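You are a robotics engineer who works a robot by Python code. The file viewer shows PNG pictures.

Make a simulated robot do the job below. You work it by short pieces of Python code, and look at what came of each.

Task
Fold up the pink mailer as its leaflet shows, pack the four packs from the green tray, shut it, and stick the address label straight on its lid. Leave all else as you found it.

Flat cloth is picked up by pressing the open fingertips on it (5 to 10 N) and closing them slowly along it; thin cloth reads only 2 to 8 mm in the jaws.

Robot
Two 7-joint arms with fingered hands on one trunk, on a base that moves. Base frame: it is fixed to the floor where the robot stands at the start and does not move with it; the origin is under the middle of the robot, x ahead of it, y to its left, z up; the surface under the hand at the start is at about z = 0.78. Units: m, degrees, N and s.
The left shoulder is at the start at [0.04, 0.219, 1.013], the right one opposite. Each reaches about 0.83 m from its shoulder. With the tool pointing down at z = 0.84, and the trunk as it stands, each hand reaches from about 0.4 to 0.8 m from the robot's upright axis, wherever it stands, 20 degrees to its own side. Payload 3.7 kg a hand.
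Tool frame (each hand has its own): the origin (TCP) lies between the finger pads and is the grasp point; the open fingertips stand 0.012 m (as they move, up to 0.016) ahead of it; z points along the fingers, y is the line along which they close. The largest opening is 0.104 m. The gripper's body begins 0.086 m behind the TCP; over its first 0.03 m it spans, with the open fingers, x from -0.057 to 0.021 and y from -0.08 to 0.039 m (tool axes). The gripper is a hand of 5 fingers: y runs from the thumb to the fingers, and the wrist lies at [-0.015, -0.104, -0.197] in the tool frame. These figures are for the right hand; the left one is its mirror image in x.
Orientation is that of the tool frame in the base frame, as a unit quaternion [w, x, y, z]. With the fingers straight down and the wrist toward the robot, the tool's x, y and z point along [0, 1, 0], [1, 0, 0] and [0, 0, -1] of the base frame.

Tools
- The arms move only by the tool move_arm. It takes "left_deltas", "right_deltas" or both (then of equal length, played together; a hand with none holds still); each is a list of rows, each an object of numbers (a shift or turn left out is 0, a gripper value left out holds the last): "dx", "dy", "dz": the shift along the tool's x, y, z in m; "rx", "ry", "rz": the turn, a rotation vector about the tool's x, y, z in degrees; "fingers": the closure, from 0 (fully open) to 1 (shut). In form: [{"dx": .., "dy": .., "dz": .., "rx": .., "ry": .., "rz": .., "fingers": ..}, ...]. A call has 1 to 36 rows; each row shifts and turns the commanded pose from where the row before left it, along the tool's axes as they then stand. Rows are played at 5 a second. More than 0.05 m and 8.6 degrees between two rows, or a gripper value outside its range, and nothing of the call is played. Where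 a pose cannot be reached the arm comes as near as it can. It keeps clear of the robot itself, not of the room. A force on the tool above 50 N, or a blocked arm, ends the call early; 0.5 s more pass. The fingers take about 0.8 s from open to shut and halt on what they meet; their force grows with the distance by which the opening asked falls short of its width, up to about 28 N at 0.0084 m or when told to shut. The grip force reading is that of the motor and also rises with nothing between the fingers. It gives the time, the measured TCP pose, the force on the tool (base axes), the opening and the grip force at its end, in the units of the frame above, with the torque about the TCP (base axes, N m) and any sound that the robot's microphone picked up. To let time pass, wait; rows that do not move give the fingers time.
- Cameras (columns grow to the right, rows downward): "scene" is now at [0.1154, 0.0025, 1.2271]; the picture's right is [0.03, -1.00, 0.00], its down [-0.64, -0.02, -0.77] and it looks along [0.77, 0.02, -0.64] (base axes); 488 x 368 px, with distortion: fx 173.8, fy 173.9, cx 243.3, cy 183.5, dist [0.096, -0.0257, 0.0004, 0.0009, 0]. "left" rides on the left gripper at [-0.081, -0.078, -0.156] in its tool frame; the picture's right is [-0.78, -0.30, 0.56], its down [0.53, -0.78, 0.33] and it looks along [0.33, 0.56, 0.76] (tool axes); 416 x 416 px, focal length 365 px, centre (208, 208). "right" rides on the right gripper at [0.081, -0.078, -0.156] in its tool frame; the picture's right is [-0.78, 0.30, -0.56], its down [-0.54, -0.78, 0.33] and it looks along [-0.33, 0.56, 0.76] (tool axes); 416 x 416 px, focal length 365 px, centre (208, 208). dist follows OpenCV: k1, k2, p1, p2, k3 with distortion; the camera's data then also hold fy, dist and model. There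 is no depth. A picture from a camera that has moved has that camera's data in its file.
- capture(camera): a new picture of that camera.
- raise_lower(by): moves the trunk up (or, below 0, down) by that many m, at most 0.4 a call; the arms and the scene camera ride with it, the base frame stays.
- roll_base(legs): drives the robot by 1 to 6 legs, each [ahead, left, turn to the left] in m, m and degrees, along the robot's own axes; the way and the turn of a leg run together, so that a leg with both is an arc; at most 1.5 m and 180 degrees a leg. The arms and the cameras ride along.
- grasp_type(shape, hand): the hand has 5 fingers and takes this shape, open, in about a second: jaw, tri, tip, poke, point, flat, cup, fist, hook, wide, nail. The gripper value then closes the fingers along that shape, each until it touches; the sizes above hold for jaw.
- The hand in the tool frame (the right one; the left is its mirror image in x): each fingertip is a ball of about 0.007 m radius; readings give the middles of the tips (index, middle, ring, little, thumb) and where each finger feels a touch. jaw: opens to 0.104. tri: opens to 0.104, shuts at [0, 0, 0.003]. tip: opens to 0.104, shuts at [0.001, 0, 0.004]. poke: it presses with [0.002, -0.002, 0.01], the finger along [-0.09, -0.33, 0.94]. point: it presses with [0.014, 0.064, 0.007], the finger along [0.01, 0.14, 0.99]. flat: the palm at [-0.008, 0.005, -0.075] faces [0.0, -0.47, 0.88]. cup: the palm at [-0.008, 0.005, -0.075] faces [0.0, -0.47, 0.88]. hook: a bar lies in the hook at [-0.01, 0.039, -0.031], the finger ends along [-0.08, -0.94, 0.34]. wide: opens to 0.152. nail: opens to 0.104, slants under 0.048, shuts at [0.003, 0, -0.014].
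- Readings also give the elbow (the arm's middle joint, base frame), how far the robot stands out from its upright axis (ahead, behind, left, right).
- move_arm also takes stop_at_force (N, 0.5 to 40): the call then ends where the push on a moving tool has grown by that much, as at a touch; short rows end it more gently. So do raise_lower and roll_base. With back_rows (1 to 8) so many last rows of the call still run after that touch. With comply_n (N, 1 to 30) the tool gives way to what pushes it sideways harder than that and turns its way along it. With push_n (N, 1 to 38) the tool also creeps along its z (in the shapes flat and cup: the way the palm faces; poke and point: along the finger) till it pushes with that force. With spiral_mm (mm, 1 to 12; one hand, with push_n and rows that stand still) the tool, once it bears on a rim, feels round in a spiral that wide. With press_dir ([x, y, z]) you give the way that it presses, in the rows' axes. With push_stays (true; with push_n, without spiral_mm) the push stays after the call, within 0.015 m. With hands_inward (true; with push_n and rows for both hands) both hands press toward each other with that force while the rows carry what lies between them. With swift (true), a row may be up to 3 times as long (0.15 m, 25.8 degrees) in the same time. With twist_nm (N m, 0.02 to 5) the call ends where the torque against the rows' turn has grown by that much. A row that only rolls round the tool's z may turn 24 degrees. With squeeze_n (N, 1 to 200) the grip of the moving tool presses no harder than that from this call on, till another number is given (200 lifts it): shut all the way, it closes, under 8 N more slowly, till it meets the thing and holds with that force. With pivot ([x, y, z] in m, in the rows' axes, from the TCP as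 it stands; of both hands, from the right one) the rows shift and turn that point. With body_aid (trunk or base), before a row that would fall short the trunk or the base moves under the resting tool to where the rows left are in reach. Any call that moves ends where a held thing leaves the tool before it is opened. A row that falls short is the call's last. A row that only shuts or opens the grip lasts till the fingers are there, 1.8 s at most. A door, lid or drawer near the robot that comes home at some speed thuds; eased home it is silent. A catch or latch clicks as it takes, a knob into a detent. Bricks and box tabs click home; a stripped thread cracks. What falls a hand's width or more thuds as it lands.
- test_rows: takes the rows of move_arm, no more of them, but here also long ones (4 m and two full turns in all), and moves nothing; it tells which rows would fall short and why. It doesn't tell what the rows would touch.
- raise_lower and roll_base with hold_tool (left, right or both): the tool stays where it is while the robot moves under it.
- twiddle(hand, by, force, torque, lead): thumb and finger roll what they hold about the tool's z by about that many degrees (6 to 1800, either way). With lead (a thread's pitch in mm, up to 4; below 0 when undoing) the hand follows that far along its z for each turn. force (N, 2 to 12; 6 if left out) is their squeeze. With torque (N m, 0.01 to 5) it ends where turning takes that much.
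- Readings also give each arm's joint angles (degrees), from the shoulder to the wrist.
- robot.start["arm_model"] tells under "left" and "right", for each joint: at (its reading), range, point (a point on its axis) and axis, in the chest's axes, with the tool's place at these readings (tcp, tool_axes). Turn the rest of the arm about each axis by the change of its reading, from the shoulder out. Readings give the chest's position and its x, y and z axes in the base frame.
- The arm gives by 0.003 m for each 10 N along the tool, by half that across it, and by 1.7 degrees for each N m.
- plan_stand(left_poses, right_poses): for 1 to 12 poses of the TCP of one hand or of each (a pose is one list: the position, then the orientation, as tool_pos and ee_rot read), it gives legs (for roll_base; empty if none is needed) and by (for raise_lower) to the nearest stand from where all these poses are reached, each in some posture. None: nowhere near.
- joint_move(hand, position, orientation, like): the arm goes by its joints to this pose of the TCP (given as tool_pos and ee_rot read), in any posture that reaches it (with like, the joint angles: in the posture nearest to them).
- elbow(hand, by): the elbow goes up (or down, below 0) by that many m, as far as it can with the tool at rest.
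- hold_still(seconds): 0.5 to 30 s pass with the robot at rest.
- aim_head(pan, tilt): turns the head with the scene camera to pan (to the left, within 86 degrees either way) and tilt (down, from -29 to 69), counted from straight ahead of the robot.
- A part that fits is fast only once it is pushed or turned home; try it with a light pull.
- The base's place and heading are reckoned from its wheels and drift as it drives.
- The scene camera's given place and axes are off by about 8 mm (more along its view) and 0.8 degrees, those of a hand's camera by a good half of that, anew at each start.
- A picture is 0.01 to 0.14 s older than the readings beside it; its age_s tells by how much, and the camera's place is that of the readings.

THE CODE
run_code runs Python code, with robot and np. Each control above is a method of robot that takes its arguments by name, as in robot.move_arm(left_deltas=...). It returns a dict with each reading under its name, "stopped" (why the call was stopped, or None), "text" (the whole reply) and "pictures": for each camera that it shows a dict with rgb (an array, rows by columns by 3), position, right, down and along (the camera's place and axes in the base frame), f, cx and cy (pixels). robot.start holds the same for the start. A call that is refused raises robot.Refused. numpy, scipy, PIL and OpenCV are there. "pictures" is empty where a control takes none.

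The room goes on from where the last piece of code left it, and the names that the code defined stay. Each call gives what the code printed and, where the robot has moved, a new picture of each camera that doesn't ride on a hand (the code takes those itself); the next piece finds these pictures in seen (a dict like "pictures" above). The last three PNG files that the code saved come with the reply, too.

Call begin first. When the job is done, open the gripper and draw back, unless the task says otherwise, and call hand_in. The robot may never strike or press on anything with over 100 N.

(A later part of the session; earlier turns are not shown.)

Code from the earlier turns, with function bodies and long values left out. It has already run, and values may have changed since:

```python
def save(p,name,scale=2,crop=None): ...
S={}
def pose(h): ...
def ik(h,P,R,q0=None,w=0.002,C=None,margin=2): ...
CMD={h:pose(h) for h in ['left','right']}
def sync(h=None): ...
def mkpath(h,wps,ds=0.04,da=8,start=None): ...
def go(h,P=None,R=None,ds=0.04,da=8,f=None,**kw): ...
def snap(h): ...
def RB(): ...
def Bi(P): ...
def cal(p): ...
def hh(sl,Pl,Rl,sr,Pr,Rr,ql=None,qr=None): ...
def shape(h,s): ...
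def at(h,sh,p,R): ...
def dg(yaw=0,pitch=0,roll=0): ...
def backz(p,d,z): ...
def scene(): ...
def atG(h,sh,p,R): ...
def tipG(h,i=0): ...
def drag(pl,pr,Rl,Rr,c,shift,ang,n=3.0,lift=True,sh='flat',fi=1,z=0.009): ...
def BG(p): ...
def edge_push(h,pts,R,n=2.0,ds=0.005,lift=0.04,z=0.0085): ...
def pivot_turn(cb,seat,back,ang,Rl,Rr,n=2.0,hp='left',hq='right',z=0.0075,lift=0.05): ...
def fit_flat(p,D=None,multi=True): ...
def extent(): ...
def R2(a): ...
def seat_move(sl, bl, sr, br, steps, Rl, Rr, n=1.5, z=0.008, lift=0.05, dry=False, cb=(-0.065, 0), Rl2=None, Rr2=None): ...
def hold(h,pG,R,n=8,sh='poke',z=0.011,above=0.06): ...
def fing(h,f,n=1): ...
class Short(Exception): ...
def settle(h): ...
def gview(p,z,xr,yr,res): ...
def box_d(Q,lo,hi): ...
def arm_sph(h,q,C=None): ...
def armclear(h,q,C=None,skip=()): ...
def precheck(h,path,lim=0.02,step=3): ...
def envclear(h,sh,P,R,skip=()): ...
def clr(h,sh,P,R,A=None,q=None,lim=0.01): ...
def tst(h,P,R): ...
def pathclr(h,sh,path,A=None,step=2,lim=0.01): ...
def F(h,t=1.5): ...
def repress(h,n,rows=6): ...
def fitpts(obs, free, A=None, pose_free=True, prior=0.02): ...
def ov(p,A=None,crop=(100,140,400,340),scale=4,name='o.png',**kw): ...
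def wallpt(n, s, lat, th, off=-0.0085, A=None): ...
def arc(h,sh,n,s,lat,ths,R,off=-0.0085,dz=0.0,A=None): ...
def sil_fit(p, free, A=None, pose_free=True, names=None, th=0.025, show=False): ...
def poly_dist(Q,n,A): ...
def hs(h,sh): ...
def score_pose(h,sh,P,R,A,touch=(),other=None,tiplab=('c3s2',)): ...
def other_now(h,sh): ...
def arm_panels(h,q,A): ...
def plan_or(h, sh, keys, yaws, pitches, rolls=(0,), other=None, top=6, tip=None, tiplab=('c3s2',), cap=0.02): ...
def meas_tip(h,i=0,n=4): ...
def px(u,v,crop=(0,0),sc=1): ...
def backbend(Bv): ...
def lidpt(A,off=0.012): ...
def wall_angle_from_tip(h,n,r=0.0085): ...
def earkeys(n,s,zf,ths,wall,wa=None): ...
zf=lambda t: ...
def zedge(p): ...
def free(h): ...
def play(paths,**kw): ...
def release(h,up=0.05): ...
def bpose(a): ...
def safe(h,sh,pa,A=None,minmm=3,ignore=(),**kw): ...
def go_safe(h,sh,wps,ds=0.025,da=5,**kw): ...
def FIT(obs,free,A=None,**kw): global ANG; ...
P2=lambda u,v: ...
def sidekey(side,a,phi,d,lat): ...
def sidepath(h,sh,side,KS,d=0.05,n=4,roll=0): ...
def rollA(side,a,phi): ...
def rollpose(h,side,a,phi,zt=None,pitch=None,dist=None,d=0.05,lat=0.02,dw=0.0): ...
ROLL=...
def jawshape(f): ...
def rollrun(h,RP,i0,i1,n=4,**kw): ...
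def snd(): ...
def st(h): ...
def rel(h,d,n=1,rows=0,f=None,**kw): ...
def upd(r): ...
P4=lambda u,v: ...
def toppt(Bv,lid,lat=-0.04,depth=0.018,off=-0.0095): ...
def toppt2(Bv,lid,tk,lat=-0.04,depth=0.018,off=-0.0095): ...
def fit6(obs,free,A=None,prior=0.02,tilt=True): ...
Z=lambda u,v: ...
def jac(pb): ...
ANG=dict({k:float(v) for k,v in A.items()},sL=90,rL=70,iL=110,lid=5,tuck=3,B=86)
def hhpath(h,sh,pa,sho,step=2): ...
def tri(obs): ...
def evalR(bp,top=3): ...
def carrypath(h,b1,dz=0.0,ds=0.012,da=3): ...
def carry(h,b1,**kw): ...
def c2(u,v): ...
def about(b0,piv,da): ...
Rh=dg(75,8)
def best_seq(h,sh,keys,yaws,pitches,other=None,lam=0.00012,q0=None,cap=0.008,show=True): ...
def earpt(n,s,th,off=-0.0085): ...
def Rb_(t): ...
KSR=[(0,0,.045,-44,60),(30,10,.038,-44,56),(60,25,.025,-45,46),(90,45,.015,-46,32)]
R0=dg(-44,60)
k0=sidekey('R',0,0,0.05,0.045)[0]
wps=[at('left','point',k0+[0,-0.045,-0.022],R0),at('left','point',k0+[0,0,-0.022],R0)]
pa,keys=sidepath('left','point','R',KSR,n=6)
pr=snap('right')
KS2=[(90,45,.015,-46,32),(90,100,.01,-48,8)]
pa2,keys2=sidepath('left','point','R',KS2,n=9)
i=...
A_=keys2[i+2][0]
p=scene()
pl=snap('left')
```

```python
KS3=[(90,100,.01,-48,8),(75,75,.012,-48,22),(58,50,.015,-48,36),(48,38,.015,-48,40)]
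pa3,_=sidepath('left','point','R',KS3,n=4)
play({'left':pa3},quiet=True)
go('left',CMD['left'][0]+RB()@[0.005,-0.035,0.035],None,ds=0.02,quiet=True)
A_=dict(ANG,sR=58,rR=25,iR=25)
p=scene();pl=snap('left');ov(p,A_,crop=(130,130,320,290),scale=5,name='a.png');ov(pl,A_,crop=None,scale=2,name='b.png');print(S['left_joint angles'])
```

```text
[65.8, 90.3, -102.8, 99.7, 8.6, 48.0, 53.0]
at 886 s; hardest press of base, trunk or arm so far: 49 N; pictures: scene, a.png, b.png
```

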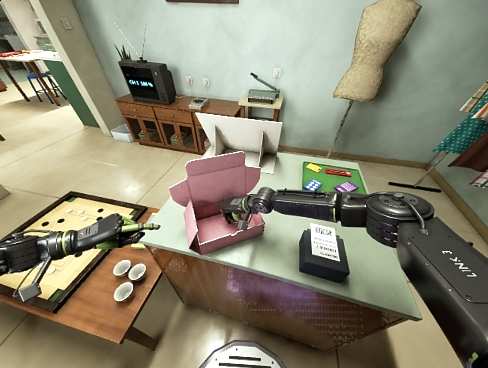

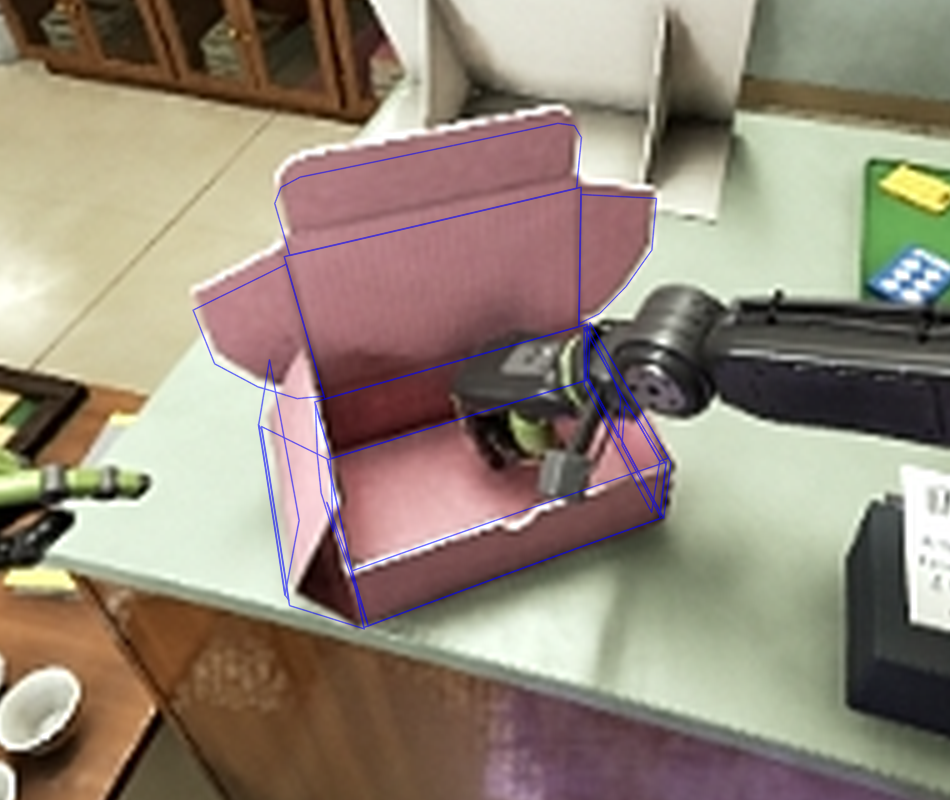

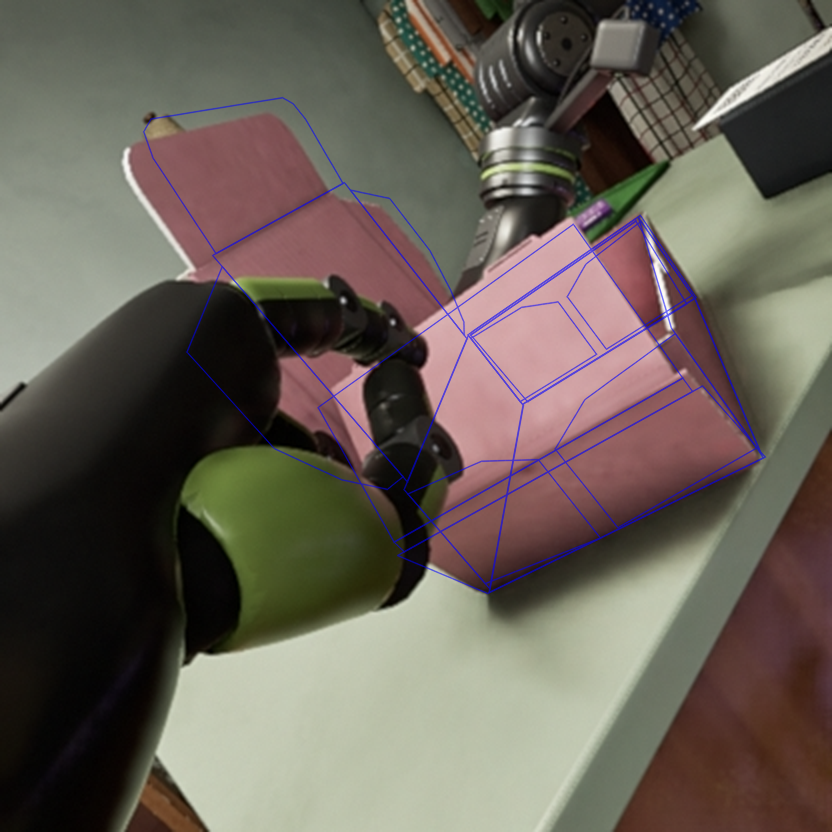

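```python
cp=cal(p);cl=cal(pl)
def c3(u,v): return (130+u/5-0.5,130+v/5-0.5)
obs=[(cl,'iR',(0.068,-0.263),P2(572,220)),(cl,'sR',(0.075,-0.1865),P2(685,372)),(cl,'tuck',(-0.35,-0.095),P2(126,155)),(cl,'floor',(0.075,-0.115),P2(762,456)),(cl,'floor',(-0.075,-0.115),P2(488,593)),(cl,'F',(0.1455,-0.112),P2(672,333)),(cl,'F',(0.1455,0.112),P2(643,215)),
(cp,'iR',(-0.068,-0.263),c3(305,348)),(cp,'iR',(0.068,-0.263),c3(333,523)),(cp,'sR',(0.075,-0.1865),c3(297,593)),(cp,'wR',(-0.262,-0.167),c3(193,294)),(cp,'wL',(-0.262,0.167),c3(655,187)),(cp,'floor',(0.075,0.116),c3(665,518))]
FIT(obs,['F','lid','sR','iR'],dict(ANG,B=88,sR=64,rR=29,iR=29))
shape('left','jaw');sync('left')
def rollA(side,a,phi):
    r=phi/2;return dict(ANG,**{'s'+side:a,'r'+side:r,'i'+side:phi-r})
ROLLR=[{'a':63,'phi':56,'pitch':38,'dist':0.09},{'a':70,'phi':58,'pitch':38,'dist':0.089},{'a':79,'phi':59,'pitch':38,'dist':0.087},{'a':89,'phi':62,'pitch':37,'dist':0.081}]+ROLL[4:8]+[dict(k,d=0.054) for k in ROLL[8:]]
RP=[rollpose('left','R',lat=0.02,**k) for k in ROLLR];q=np.array(S['left_joint angles'])
for k,((P,R),f,A_,pt) in zip(ROLLR,RP):
    q,e1,e2=ik('left',P,R,q0=q,w=0.02,margin=1)
    print(k['a'],k['phi'],Bi(P).round(3),round(f,2),round(pt),{n:v for n,v in clr('left',jawshape(max(f,0)),P,R,A_,lim=0.004).items() if n!='table'},hh(jawshape(max(f,0)),P,R,'poke',*pose('right'),q,S['right_joint angles']),round(e1,3))
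```

```text
pose [-0.1835, 0.0271, 215.3176] {'F': np.float64(89.1), 'lid': np.float64(-1.6), 'sR': np.float64(64.9), 'iR': np.float64(25.5)} res [0.7 1.5 1.2 2.  1.8 2.4 0.3 1.  6.4 1.  1.6 2.4 0.9]
63 56 [ 0.02  -0.168  0.095] 0.28 38 {'iR': (0, 'c1s2')} (107, 'c2s2', 'palm') 0.0
70 58 [ 0.02  -0.151  0.096] 0.29 38 {'iR': (0, 'c1s2')} (91, 'c2s2', 'palm') 0.0
79 59 [ 0.02  -0.131  0.094] 0.31 38 {'iR': (-1, 'c1s2')} (72, 'c2s2', 'palm') 0.0
89 62 [ 0.02  -0.108  0.089] 0.37 37 {'iR': (-1, 'c1s2')} (50, 'c2s2', 'palm') 0.0
90 75 [ 0.02  -0.096  0.08 ] 0.43 37 {'eFR': (-2, 'c4s2'), 'sR': (0, 'c4s2'), 'iR': (-1, 'c1s2')} (41, 'c2s2', 'palm') 0.0
90 90 [ 0.02  -0.093  0.074] 0.46 26 {'eFR': (-3, 'c4s2'), 'sR': (0, 'c4s2'), 'iR': (-1, 'c1s2')} (36, 'c2s1', 'palm') 0.0
90 105 [ 0.02  -0.092  0.066] 0.5 17 {'eFR': (-3, 'c4s2'), 'sR': (0, 'c4s2'), 'iR': (-2, 'c1s2')} (32, 'c2s1', 'c3s0') 0.0
90 120 [ 0.02  -0.093  0.058] 0.54 8 {'eFR': (-3, 'c4s2'), 'sR': (0, 'c4s2'), 'rR': (3, 'c4s1'), 'iR': (-2, 'c1s2')} (29, 'c2s0', 'palm') 0.0
90 135 [ 0.02  -0.094  0.047] 0.58 0 {'eFR': (-4, 'c4s2'), 'sR': (-1, 'c4s2'), 'rR': (0, 'c4s1'), 'iR': (-2, 'c1s2')} (27, 'c3s0', 'c3s0') 0.0
90 150 [ 0.02  -0.099  0.036] 0.67 0 {'eFR': (-4, 'c4s2'), 'sR': (-1, 'c4s2'), 'rR': (3, 'c4s1'), 'iR': (-2, 'c1s2')} (35, 'c3s0', 'c3s0') 0.0
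90 165 [ 0.02  -0.105  0.027] 0.78 0 {'eFR': (-3, 'c4s2'), 'sR': (-1, 'c4s2'), 'iR': (-2, 'c1s2')} (41, 'palm', 'palm') 0.0
90 178 [ 0.02  -0.111  0.023] 0.9 0 {'eFR': (-4, 'c4s2'), 'sR': (-1, 'c4s2'), 'iR': (-3, 'c1s2')} (46, 'palm', 'c3s0') 0.0
at 888 s; hardest press of base, trunk or arm so far: 49 N; pictures: scene
```

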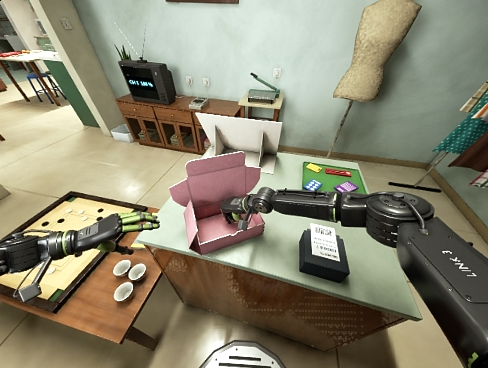

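```python
upd(robot.move_arm(left_deltas=[{'fingers':0.28}]*2,squeeze_n=14))
(P0,R0),f0,_,_=RP[0]
go_safe('left',jawshape(0.28),[(P0+RB()@[0,-0.025,0.008],R0)])
go('left',P0,R0,ds=0.008,quiet=True)
RPt=[(a,b,c) for a,b,c,d in RP]
for i0,i1 in ((0,3),(3,5),(5,7),(7,9)):
    rollrun('left',RPt,i0,i1,n=4);st('left');print('  R',S['right_ft_force'])
A_=RP[9][2]
p=scene();pl=snap('left');pr=snap('right');ov(p,A_,crop=(130,130,320,290),scale=5,name='a.png');ov(pl,A_,crop=None,scale=2,name='b.png');ov(pr,A_,crop=None,scale=2,name='c.png')
```

```text
[ 0.0197 -0.1073  0.0893] gap 0.0655 grip 0.1 F [ 0.  -0.5  0.4] []
  R [-0.1, 0.3, 14.7]
[ 0.0215 -0.0931  0.0743] gap 0.0558 grip 0.1 F [-0.2  0.3  1.7] []
  R [0.6, 1.0, 14.0]
[ 0.0206 -0.0916  0.0588] gap 0.0481 grip 0.1 F [0.5 0.8 1.6] []
  R [0.9, -0.5, 13.5]
[ 0.0205 -0.0998  0.0364] gap 0.033 grip 4.0 F [-1.2 -4.6  5.7] []
  R [0.8, 0.3, 14.4]
at 901 s; hardest press of base, trunk or arm so far: 49 N; pictures: scene, a.png, b.png, c.png
```

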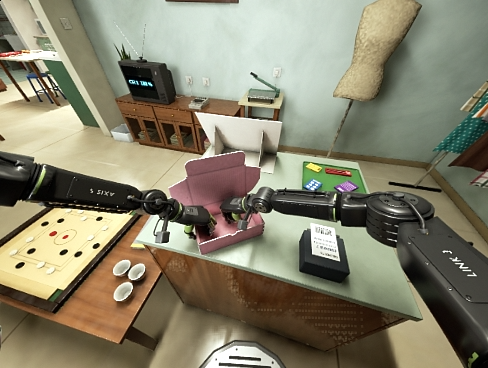

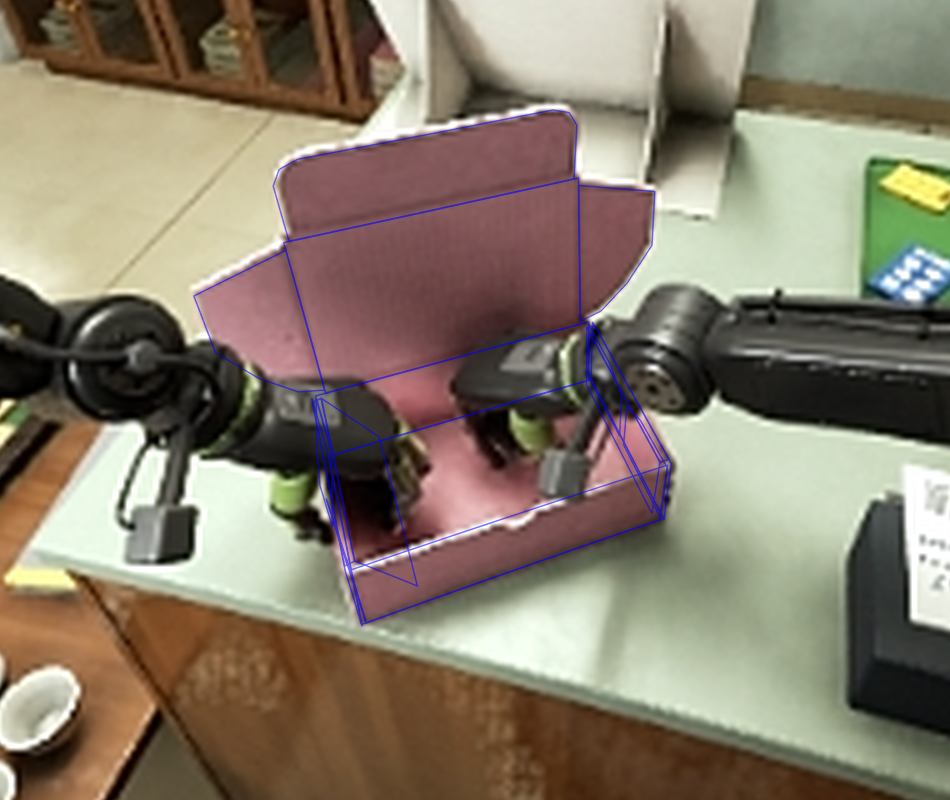

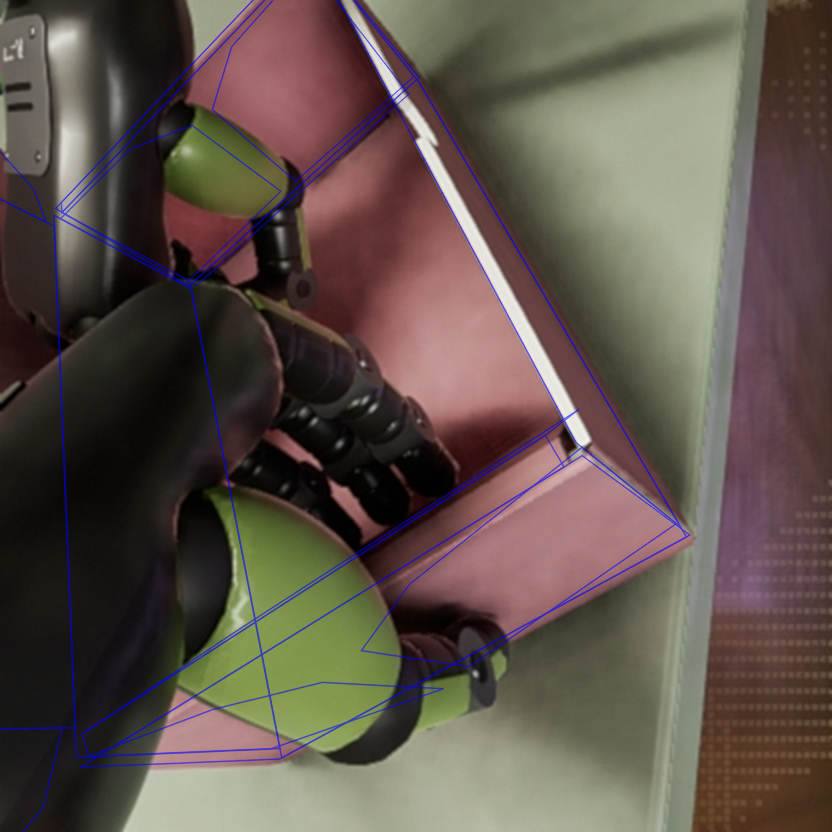

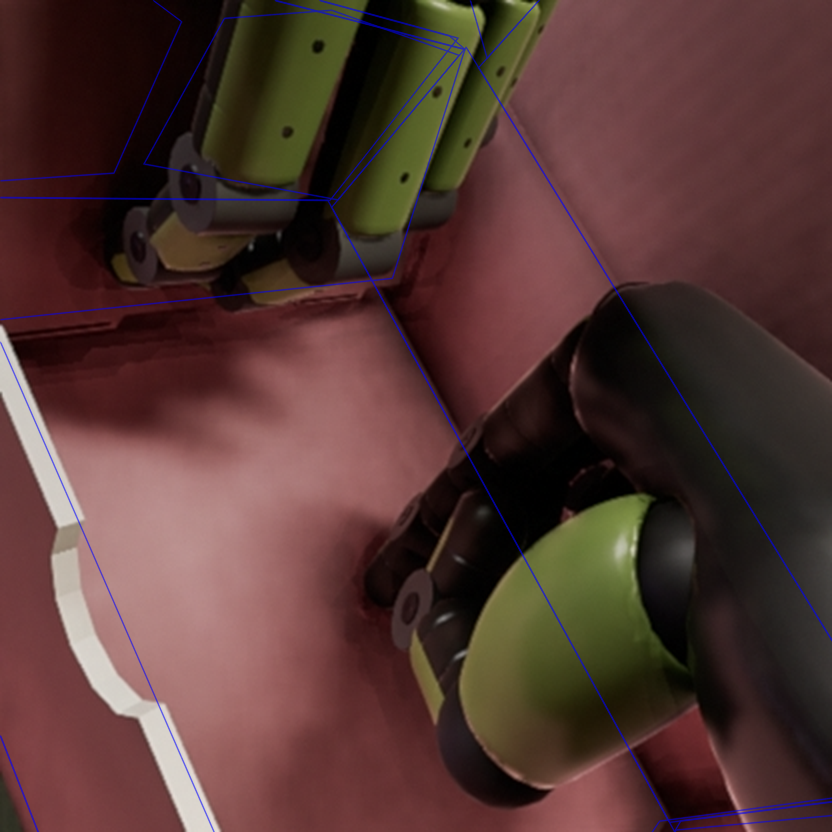

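```python
sh_=RB()@[0,-0.0015,0]
RPs=[((a[0]+sh_,a[1]),b,c) for a,b,c in RPt]
RPs[9]=RPt[9]
for i in (9,10):
    rollrun('left',RPs,i,i+1,n=5);st('left');print('  R',S['right_ft_force'])
upd(robot.move_arm(left_deltas=[{'fingers':0.95},{'fingers':1.0},{'fingers':1.0}],squeeze_n=15));st('left')
A_=rollA('R',90,180)
p=scene();pl=snap('left');pr=snap('right');save(pl,'a.png',8,(240,180,340,280));ov(pl,A_,crop=None,scale=2,name='b.png');save(pr,'c.png',2)
```

```text
[ 0.0207 -0.1048  0.0315] gap 0.0279 grip 14.0 F [ 1.  -1.2 11.1] []
  R [1.1, 1.3, 14.9]
[ 0.0196 -0.1076  0.0303] gap 0.0269 grip 14.3 F [ 1.8  3.  15.2] []
  R [1.3, 2.0, 13.7]
[ 0.0196 -0.108   0.0299] gap 0.0265 grip 15.2 F [ 2.2  4.  15.7] []
at 906 s; hardest press of base, trunk or arm so far: 49 N; pictures: scene, a.png, b.png, c.png
```

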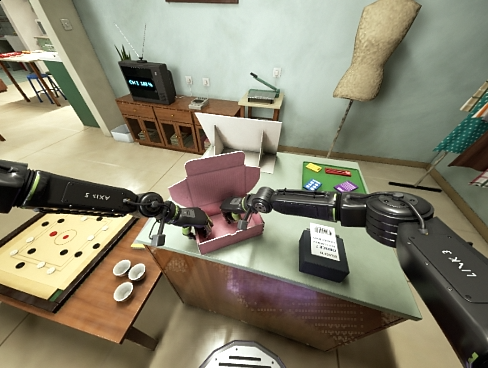

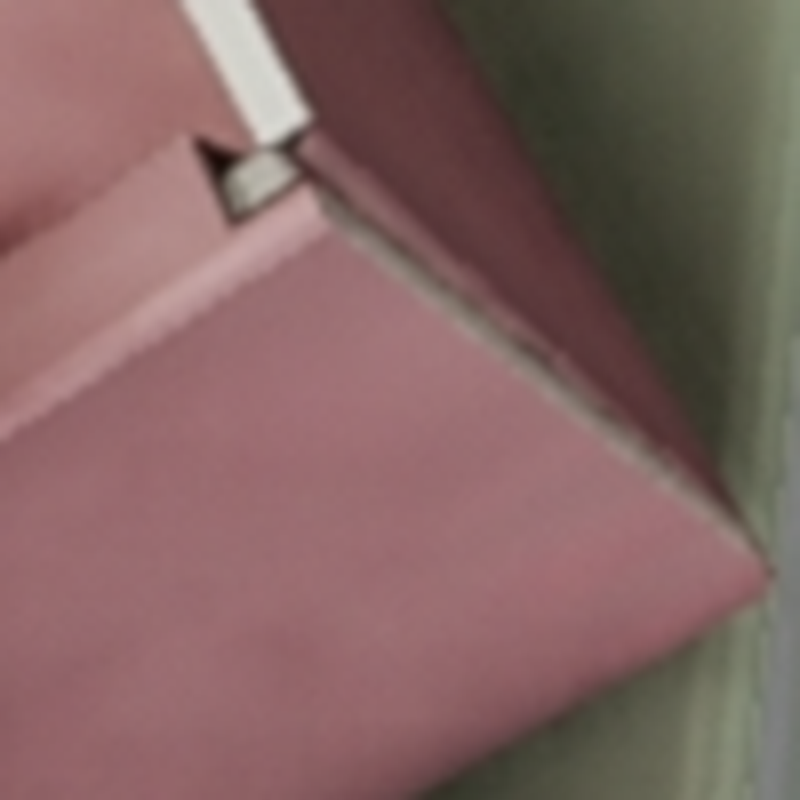

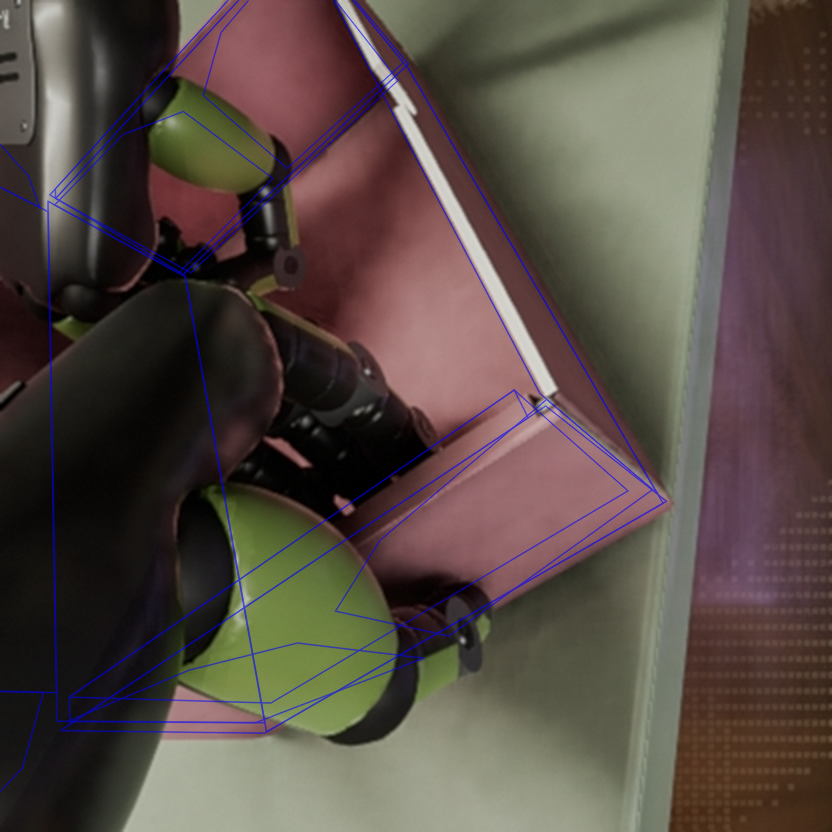

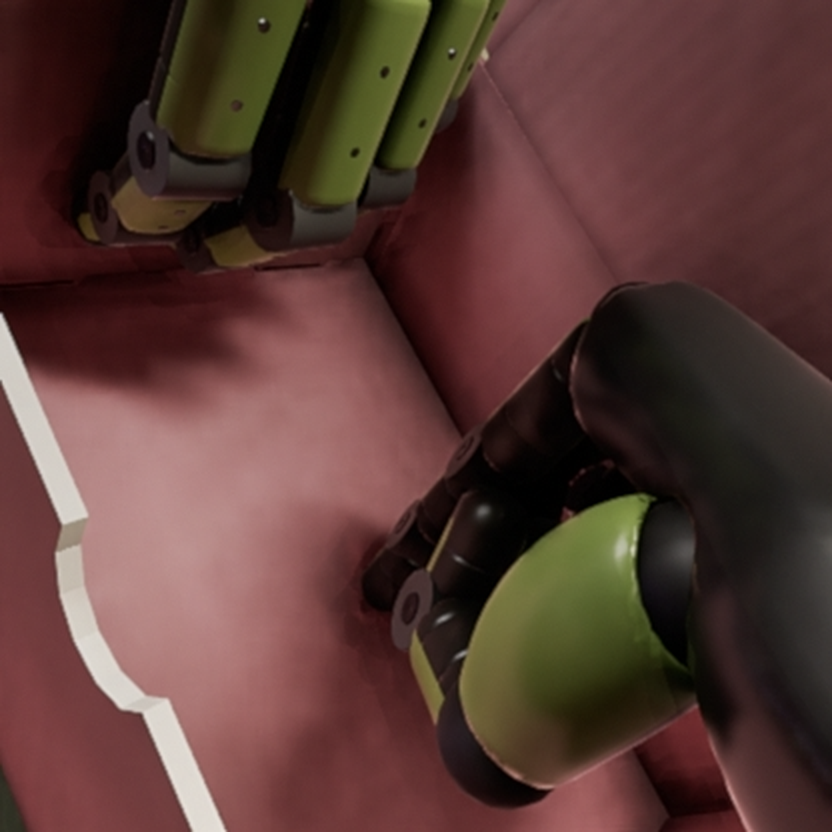

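```python
for i in range(4):
    rel('left',[0,0.0005,0.002],n=1,rows=1);st('left')
upd(robot.move_arm(left_deltas=[{'fingers':1.0}]*3,squeeze_n=20));st('left');print(S['left_fingertips'],S['left_touch'])
pl=snap('left');pr=snap('right');save(pl,'a.png',8,(240,180,340,280));save(pr,'c.png',2)
```

```text
[ 0.0196 -0.1081  0.0302] gap 0.0265 grip 15.1 F [ 1.1  5.1 11.8] []
[ 0.0196 -0.1081  0.0306] gap 0.0265 grip 14.9 F [1.  4.8 6.8] []
[ 0.02   -0.1072  0.0314] gap 0.0263 grip 15.3 F [-0.2  5.8  4.6] []
[ 0.0193 -0.1061  0.0313] gap 0.0243 grip 14.8 F [-0.8  5.6  0.1] []
[ 0.0194 -0.1087  0.0316] gap 0.0203 grip 19.8 F [0.7 5.2 1.5] []
[[-0.0066, 0.0175, 0.0029], [0.0107, 0.0172, 0.0029], [0.0282, 0.0163, -0.0012], [0.0435, 0.0149, -0.012], [-0.0009, -0.0142, 0.0025]] [[-0.0062, 0.012, 0.0042], [0.0113, 0.0119, 0.0044], [0.0272, 0.0108, -0.001], None, [-0.0012, -0.0078, 0.0018]]
at 912 s; hardest press of base, trunk or arm so far: 49 N; pictures: scene, a.png, c.png
```

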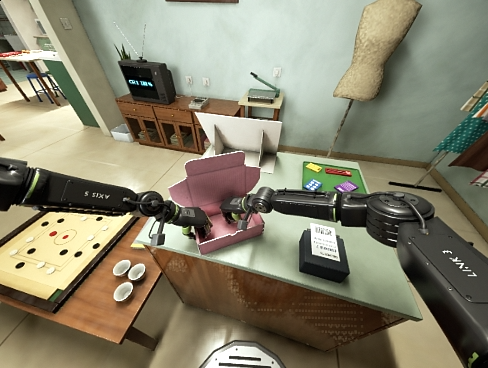

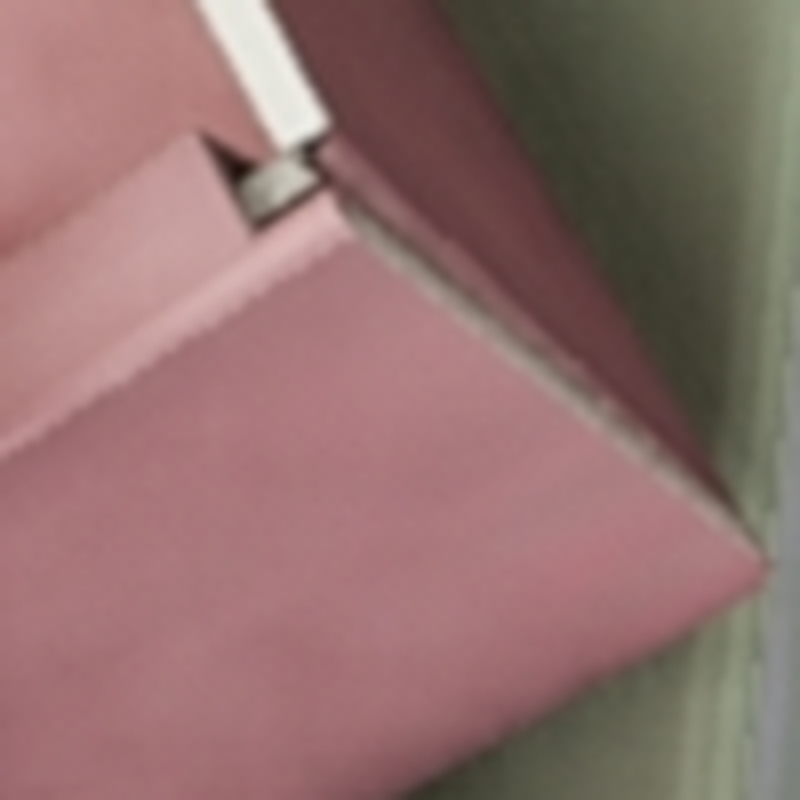

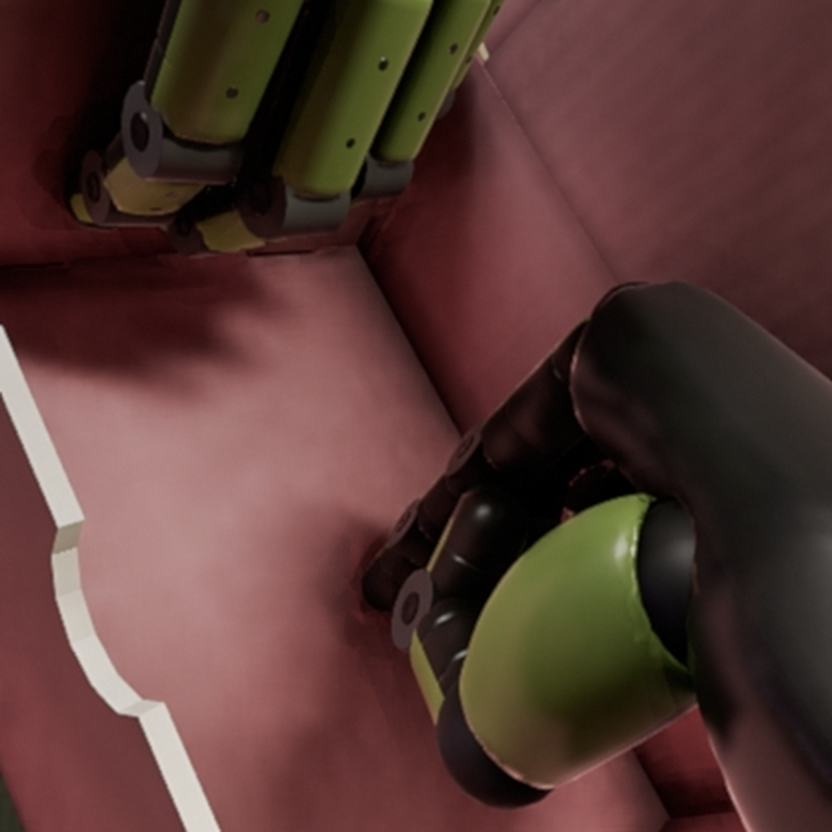

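```python
rel('left',[0,0.001,0.001],n=1,rows=1);st('left')
for sq in (24,28):
    upd(robot.move_arm(left_deltas=[{'fingers':1.0}]*4,squeeze_n=sq));st('left')
    if S['left_finger_gap']<0.012: break
print(S['left_fingertips'],S['left_touch'])
pl=snap('left');pr=snap('right');save(pl,'a.png',8,(240,180,340,280));save(pr,'c.png',2)
```

```text
[ 0.0196 -0.109   0.0315] gap 0.019 grip 20.0 F [0.5 1.8 1.5] []
[ 0.0191 -0.1098  0.0317] gap 0.0157 grip 24.3 F [-1.  -1.4  2.4] []
[ 0.0191 -0.1108  0.0321] gap 0.0095 grip 28.0 F [ 1.  -3.6  0.6] []
[[-0.0063, 0.0095, 0.0021], [0.0113, 0.0084, 0.0023], [0.0273, 0.0106, -0.0008], [0.0433, 0.0109, -0.0113], [0.0002, -0.0102, 0.002]] [[-0.006, 0.0042, 0.0019], [0.0109, 0.0053, 0.0011], [0.0269, 0.0048, -0.0015], None, [-0.0004, -0.0047, 0.0015]]
at 917 s; hardest press of base, trunk or arm so far: 49 N; pictures: scene, a.png, c.png
```

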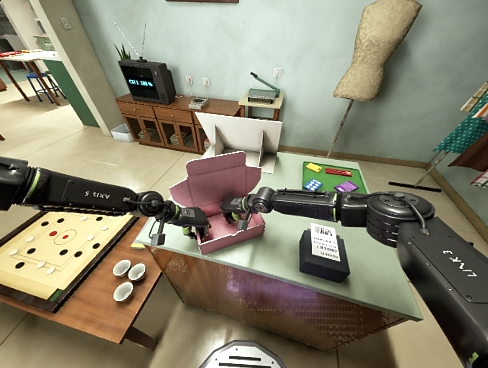

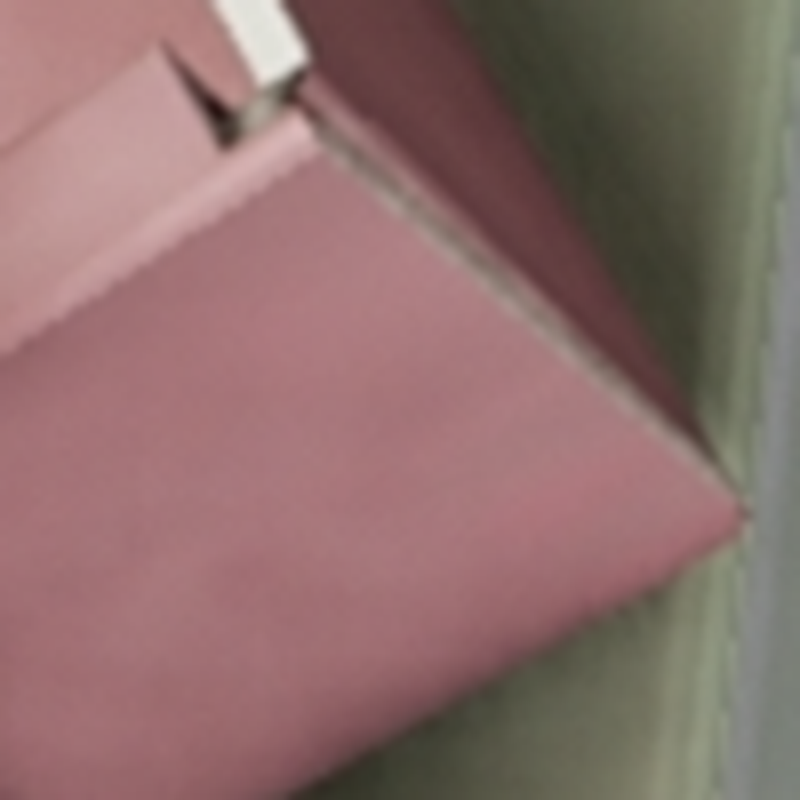

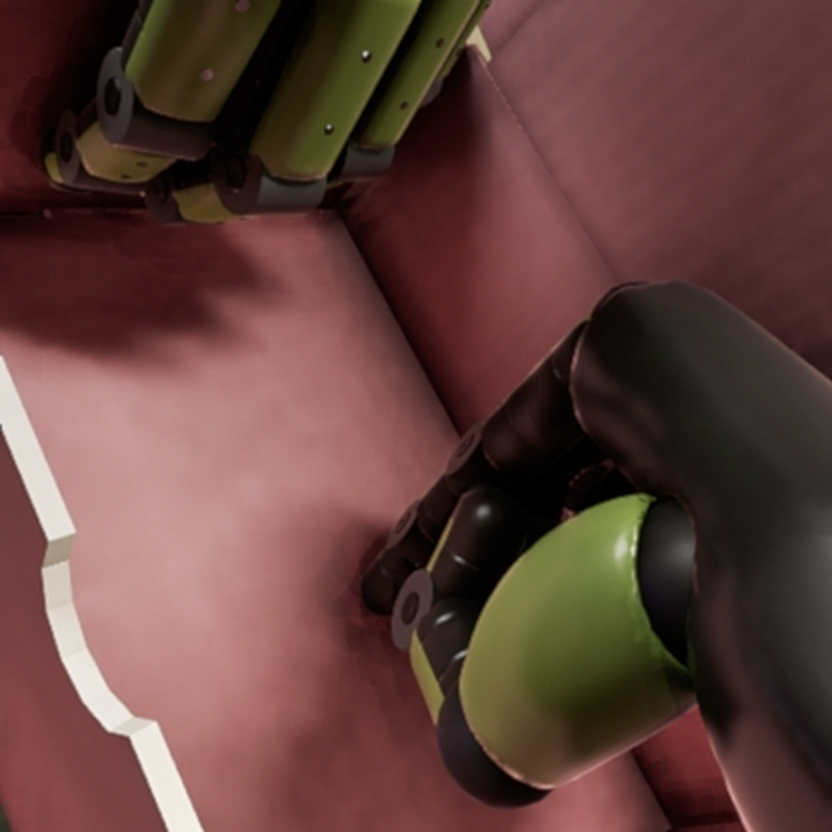

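```python
rel('left',[0,-0.001,0],n=1)
for i in range(8):
    rel('left',[0,0,-0.002],n=1,rows=1);st('left')
    if snd() or S['left_ft_force'][2]>25: break
pl=snap('left');pr=snap('right');save(pl,'a.png',8,(240,160,340,260));save(pr,'c.png',2)
```

```text
[ 0.0203 -0.1113  0.0307] gap 0.0094 grip 28.2 F [-1.2 -1.9  2.9] []
[ 0.0201 -0.1112  0.0304] gap 0.0098 grip 27.9 F [ 0.3 -1.9  5.6] []
[ 0.0205 -0.1109  0.0305] gap 0.0095 grip 28.0 F [ 0.2 -3.3 10.9] []
[ 0.0206 -0.1106  0.0302] gap 0.0094 grip 27.7 F [ 0.6 -5.6 15.7] []
   NOTE t=921.0: heard: click, click
[ 0.0217 -0.1099  0.0296] gap 0.0107 grip 28.2 F [ 2.2 -8.5 17.8] ['heard: click, click']
at 922 s; hardest press of base, trunk or arm so far: 49 N; pictures: scene, a.png, c.png
```

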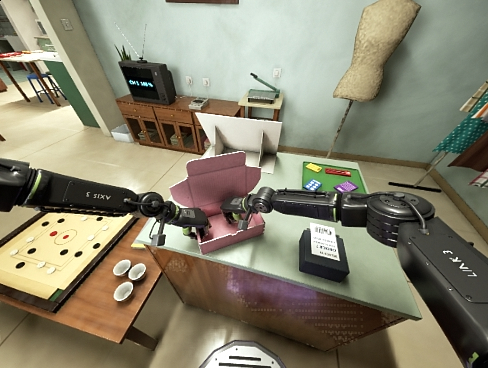

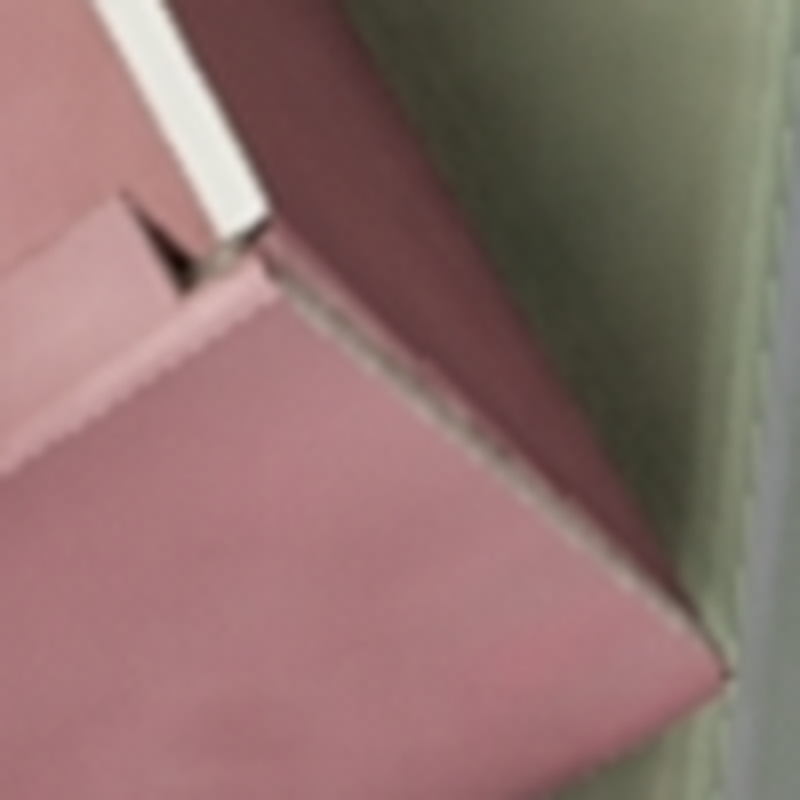

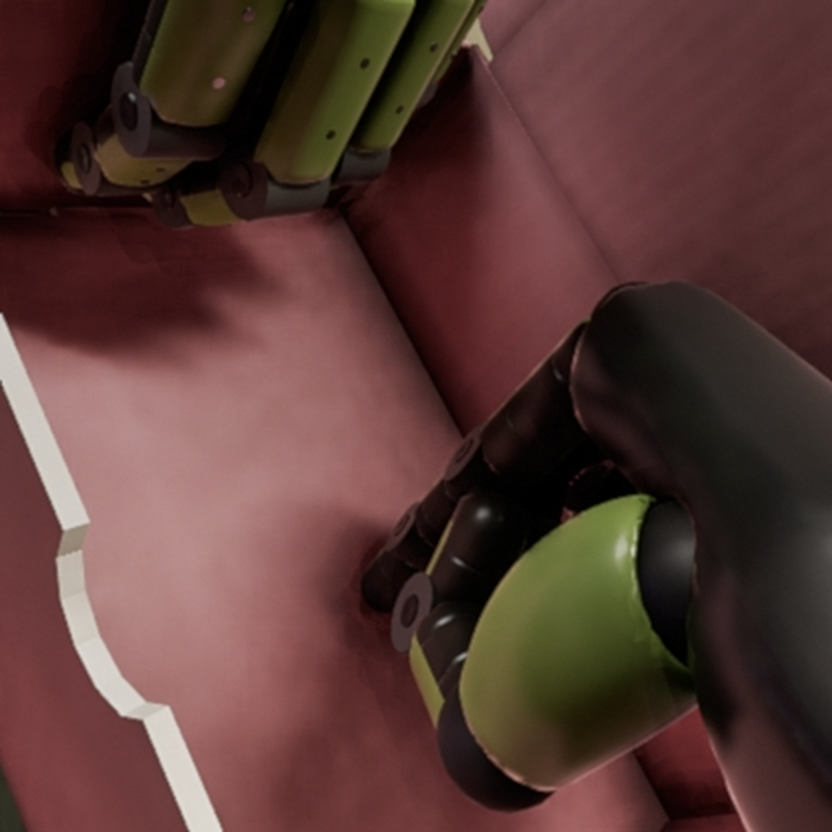

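```python
rel('left',[0,-0.001,0.009],n=3,rows=1);st('left')
upd(robot.move_arm(left_deltas=[{'fingers':0.9},{'fingers':0.8},{'fingers':0.74}],squeeze_n=20));sync('left');st('left')
ANG.update(sR=90,rR=90,iR=90,eFR=90,eBR=90)
release('right',0.04)
go_safe('right','poke',[at('right','poke',[0.01,0.02,0.13],Rh),at('right','poke',[0.10,0.10,0.17],dg(60,15))])
p=scene();pl=snap('left');pr=snap('right');ov(p,crop=(130,130,320,290),scale=5,name='a.png');ov(pl,crop=None,scale=2,name='b.png');ov(pr,crop=None,scale=2,name='c.png')
```

```text
[ 0.0204 -0.1113  0.0307] gap 0.0106 grip 27.9 F [ 1.5 -2.4  1.2] []
   NOTE t=925.0: heard: click, click
[ 0.021  -0.1104  0.0299] gap 0.0276 grip 0.0 F [0.5 0.2 0.7] ['heard: click, click']
at 930 s; hardest press of base, trunk or arm so far: 49 N; pictures: scene, a.png, b.png, c.png
```

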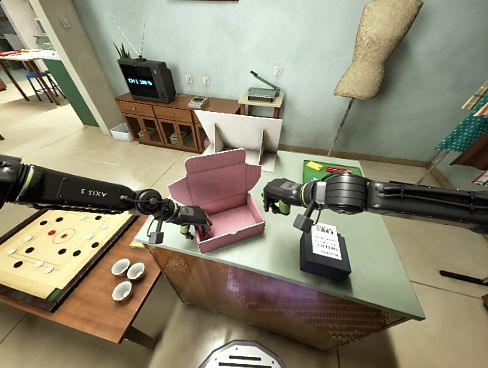

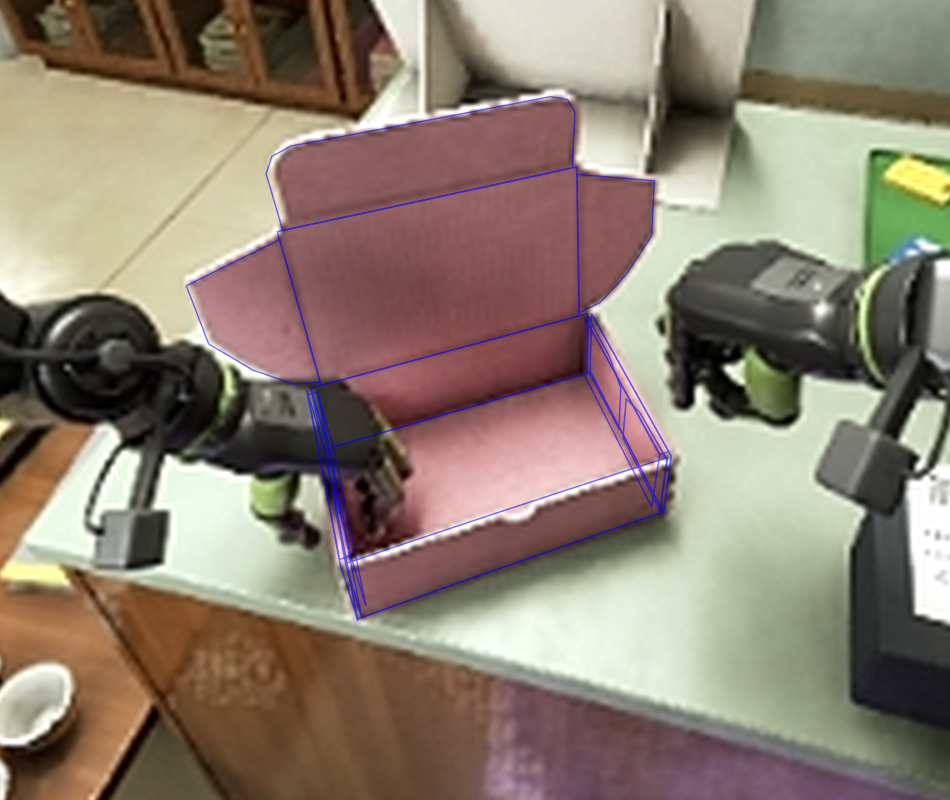

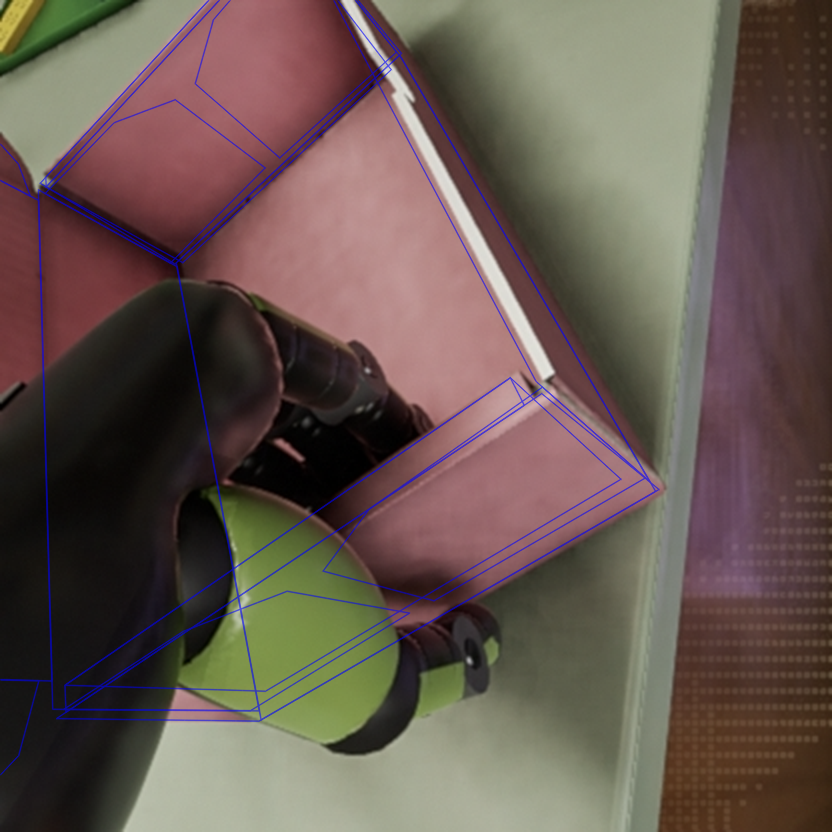

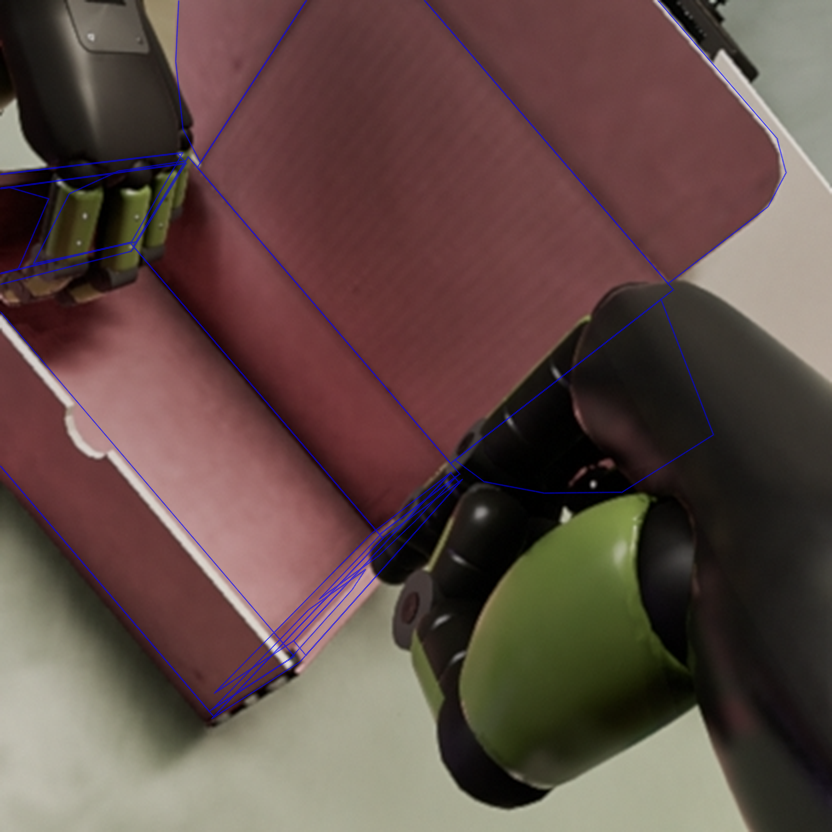

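```python
print(S['left_touch'])
upd(robot.move_arm(left_deltas=[{'fingers':0.6},{'fingers':0.55}]));st('left');print(S['left_touch'])
go('left',CMD['left'][0]+[0,0,0.085],None,ds=0.02,quiet=True);st('left')
go_safe('right','poke',[at('right','poke',[0.04,0.05,0.13],dg(85,12))])
p=scene();pl=snap('left');pr=snap('right');save(p,'a.png',6,(170,150,290,270));save(pl,'b.png',2);save(pr,'c.png',2)
```

```text
Traceback (most recent call last):
  File "code168", line 1, in <module>
    print(S['left_touch'])
          ~^^^^^^^^^^^^^^
KeyError: 'left_touch'
at 930 s; hardest press of base, trunk or arm so far: 49 N; pictures: none, as the robot has not moved
```

```python
upd(robot.move_arm(left_deltas=[{'fingers':0.6},{'fingers':0.55}]));st('left')
go('left',CMD['left'][0]+[0,0,0.085],None,ds=0.02,quiet=True);st('left')
go_safe('right','poke',[at('right','poke',[0.04,0.05,0.13],dg(85,12))])
p=scene();pl=snap('left');pr=snap('right');save(p,'a.png',6,(170,150,290,270));save(pl,'b.png',2);save(pr,'c.png',2)
```

```text
[ 0.02   -0.111   0.0302] gap 0.0459 grip 0.1 F [0.7 0.4 0.9] []
[ 0.0202 -0.1106  0.1147] gap 0.0465 grip 0.1 F [0.1 0.8 0.2] []
at 935 s; hardest press of base, trunk or arm so far: 49 N; pictures: scene, a.png, b.png, c.png
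```

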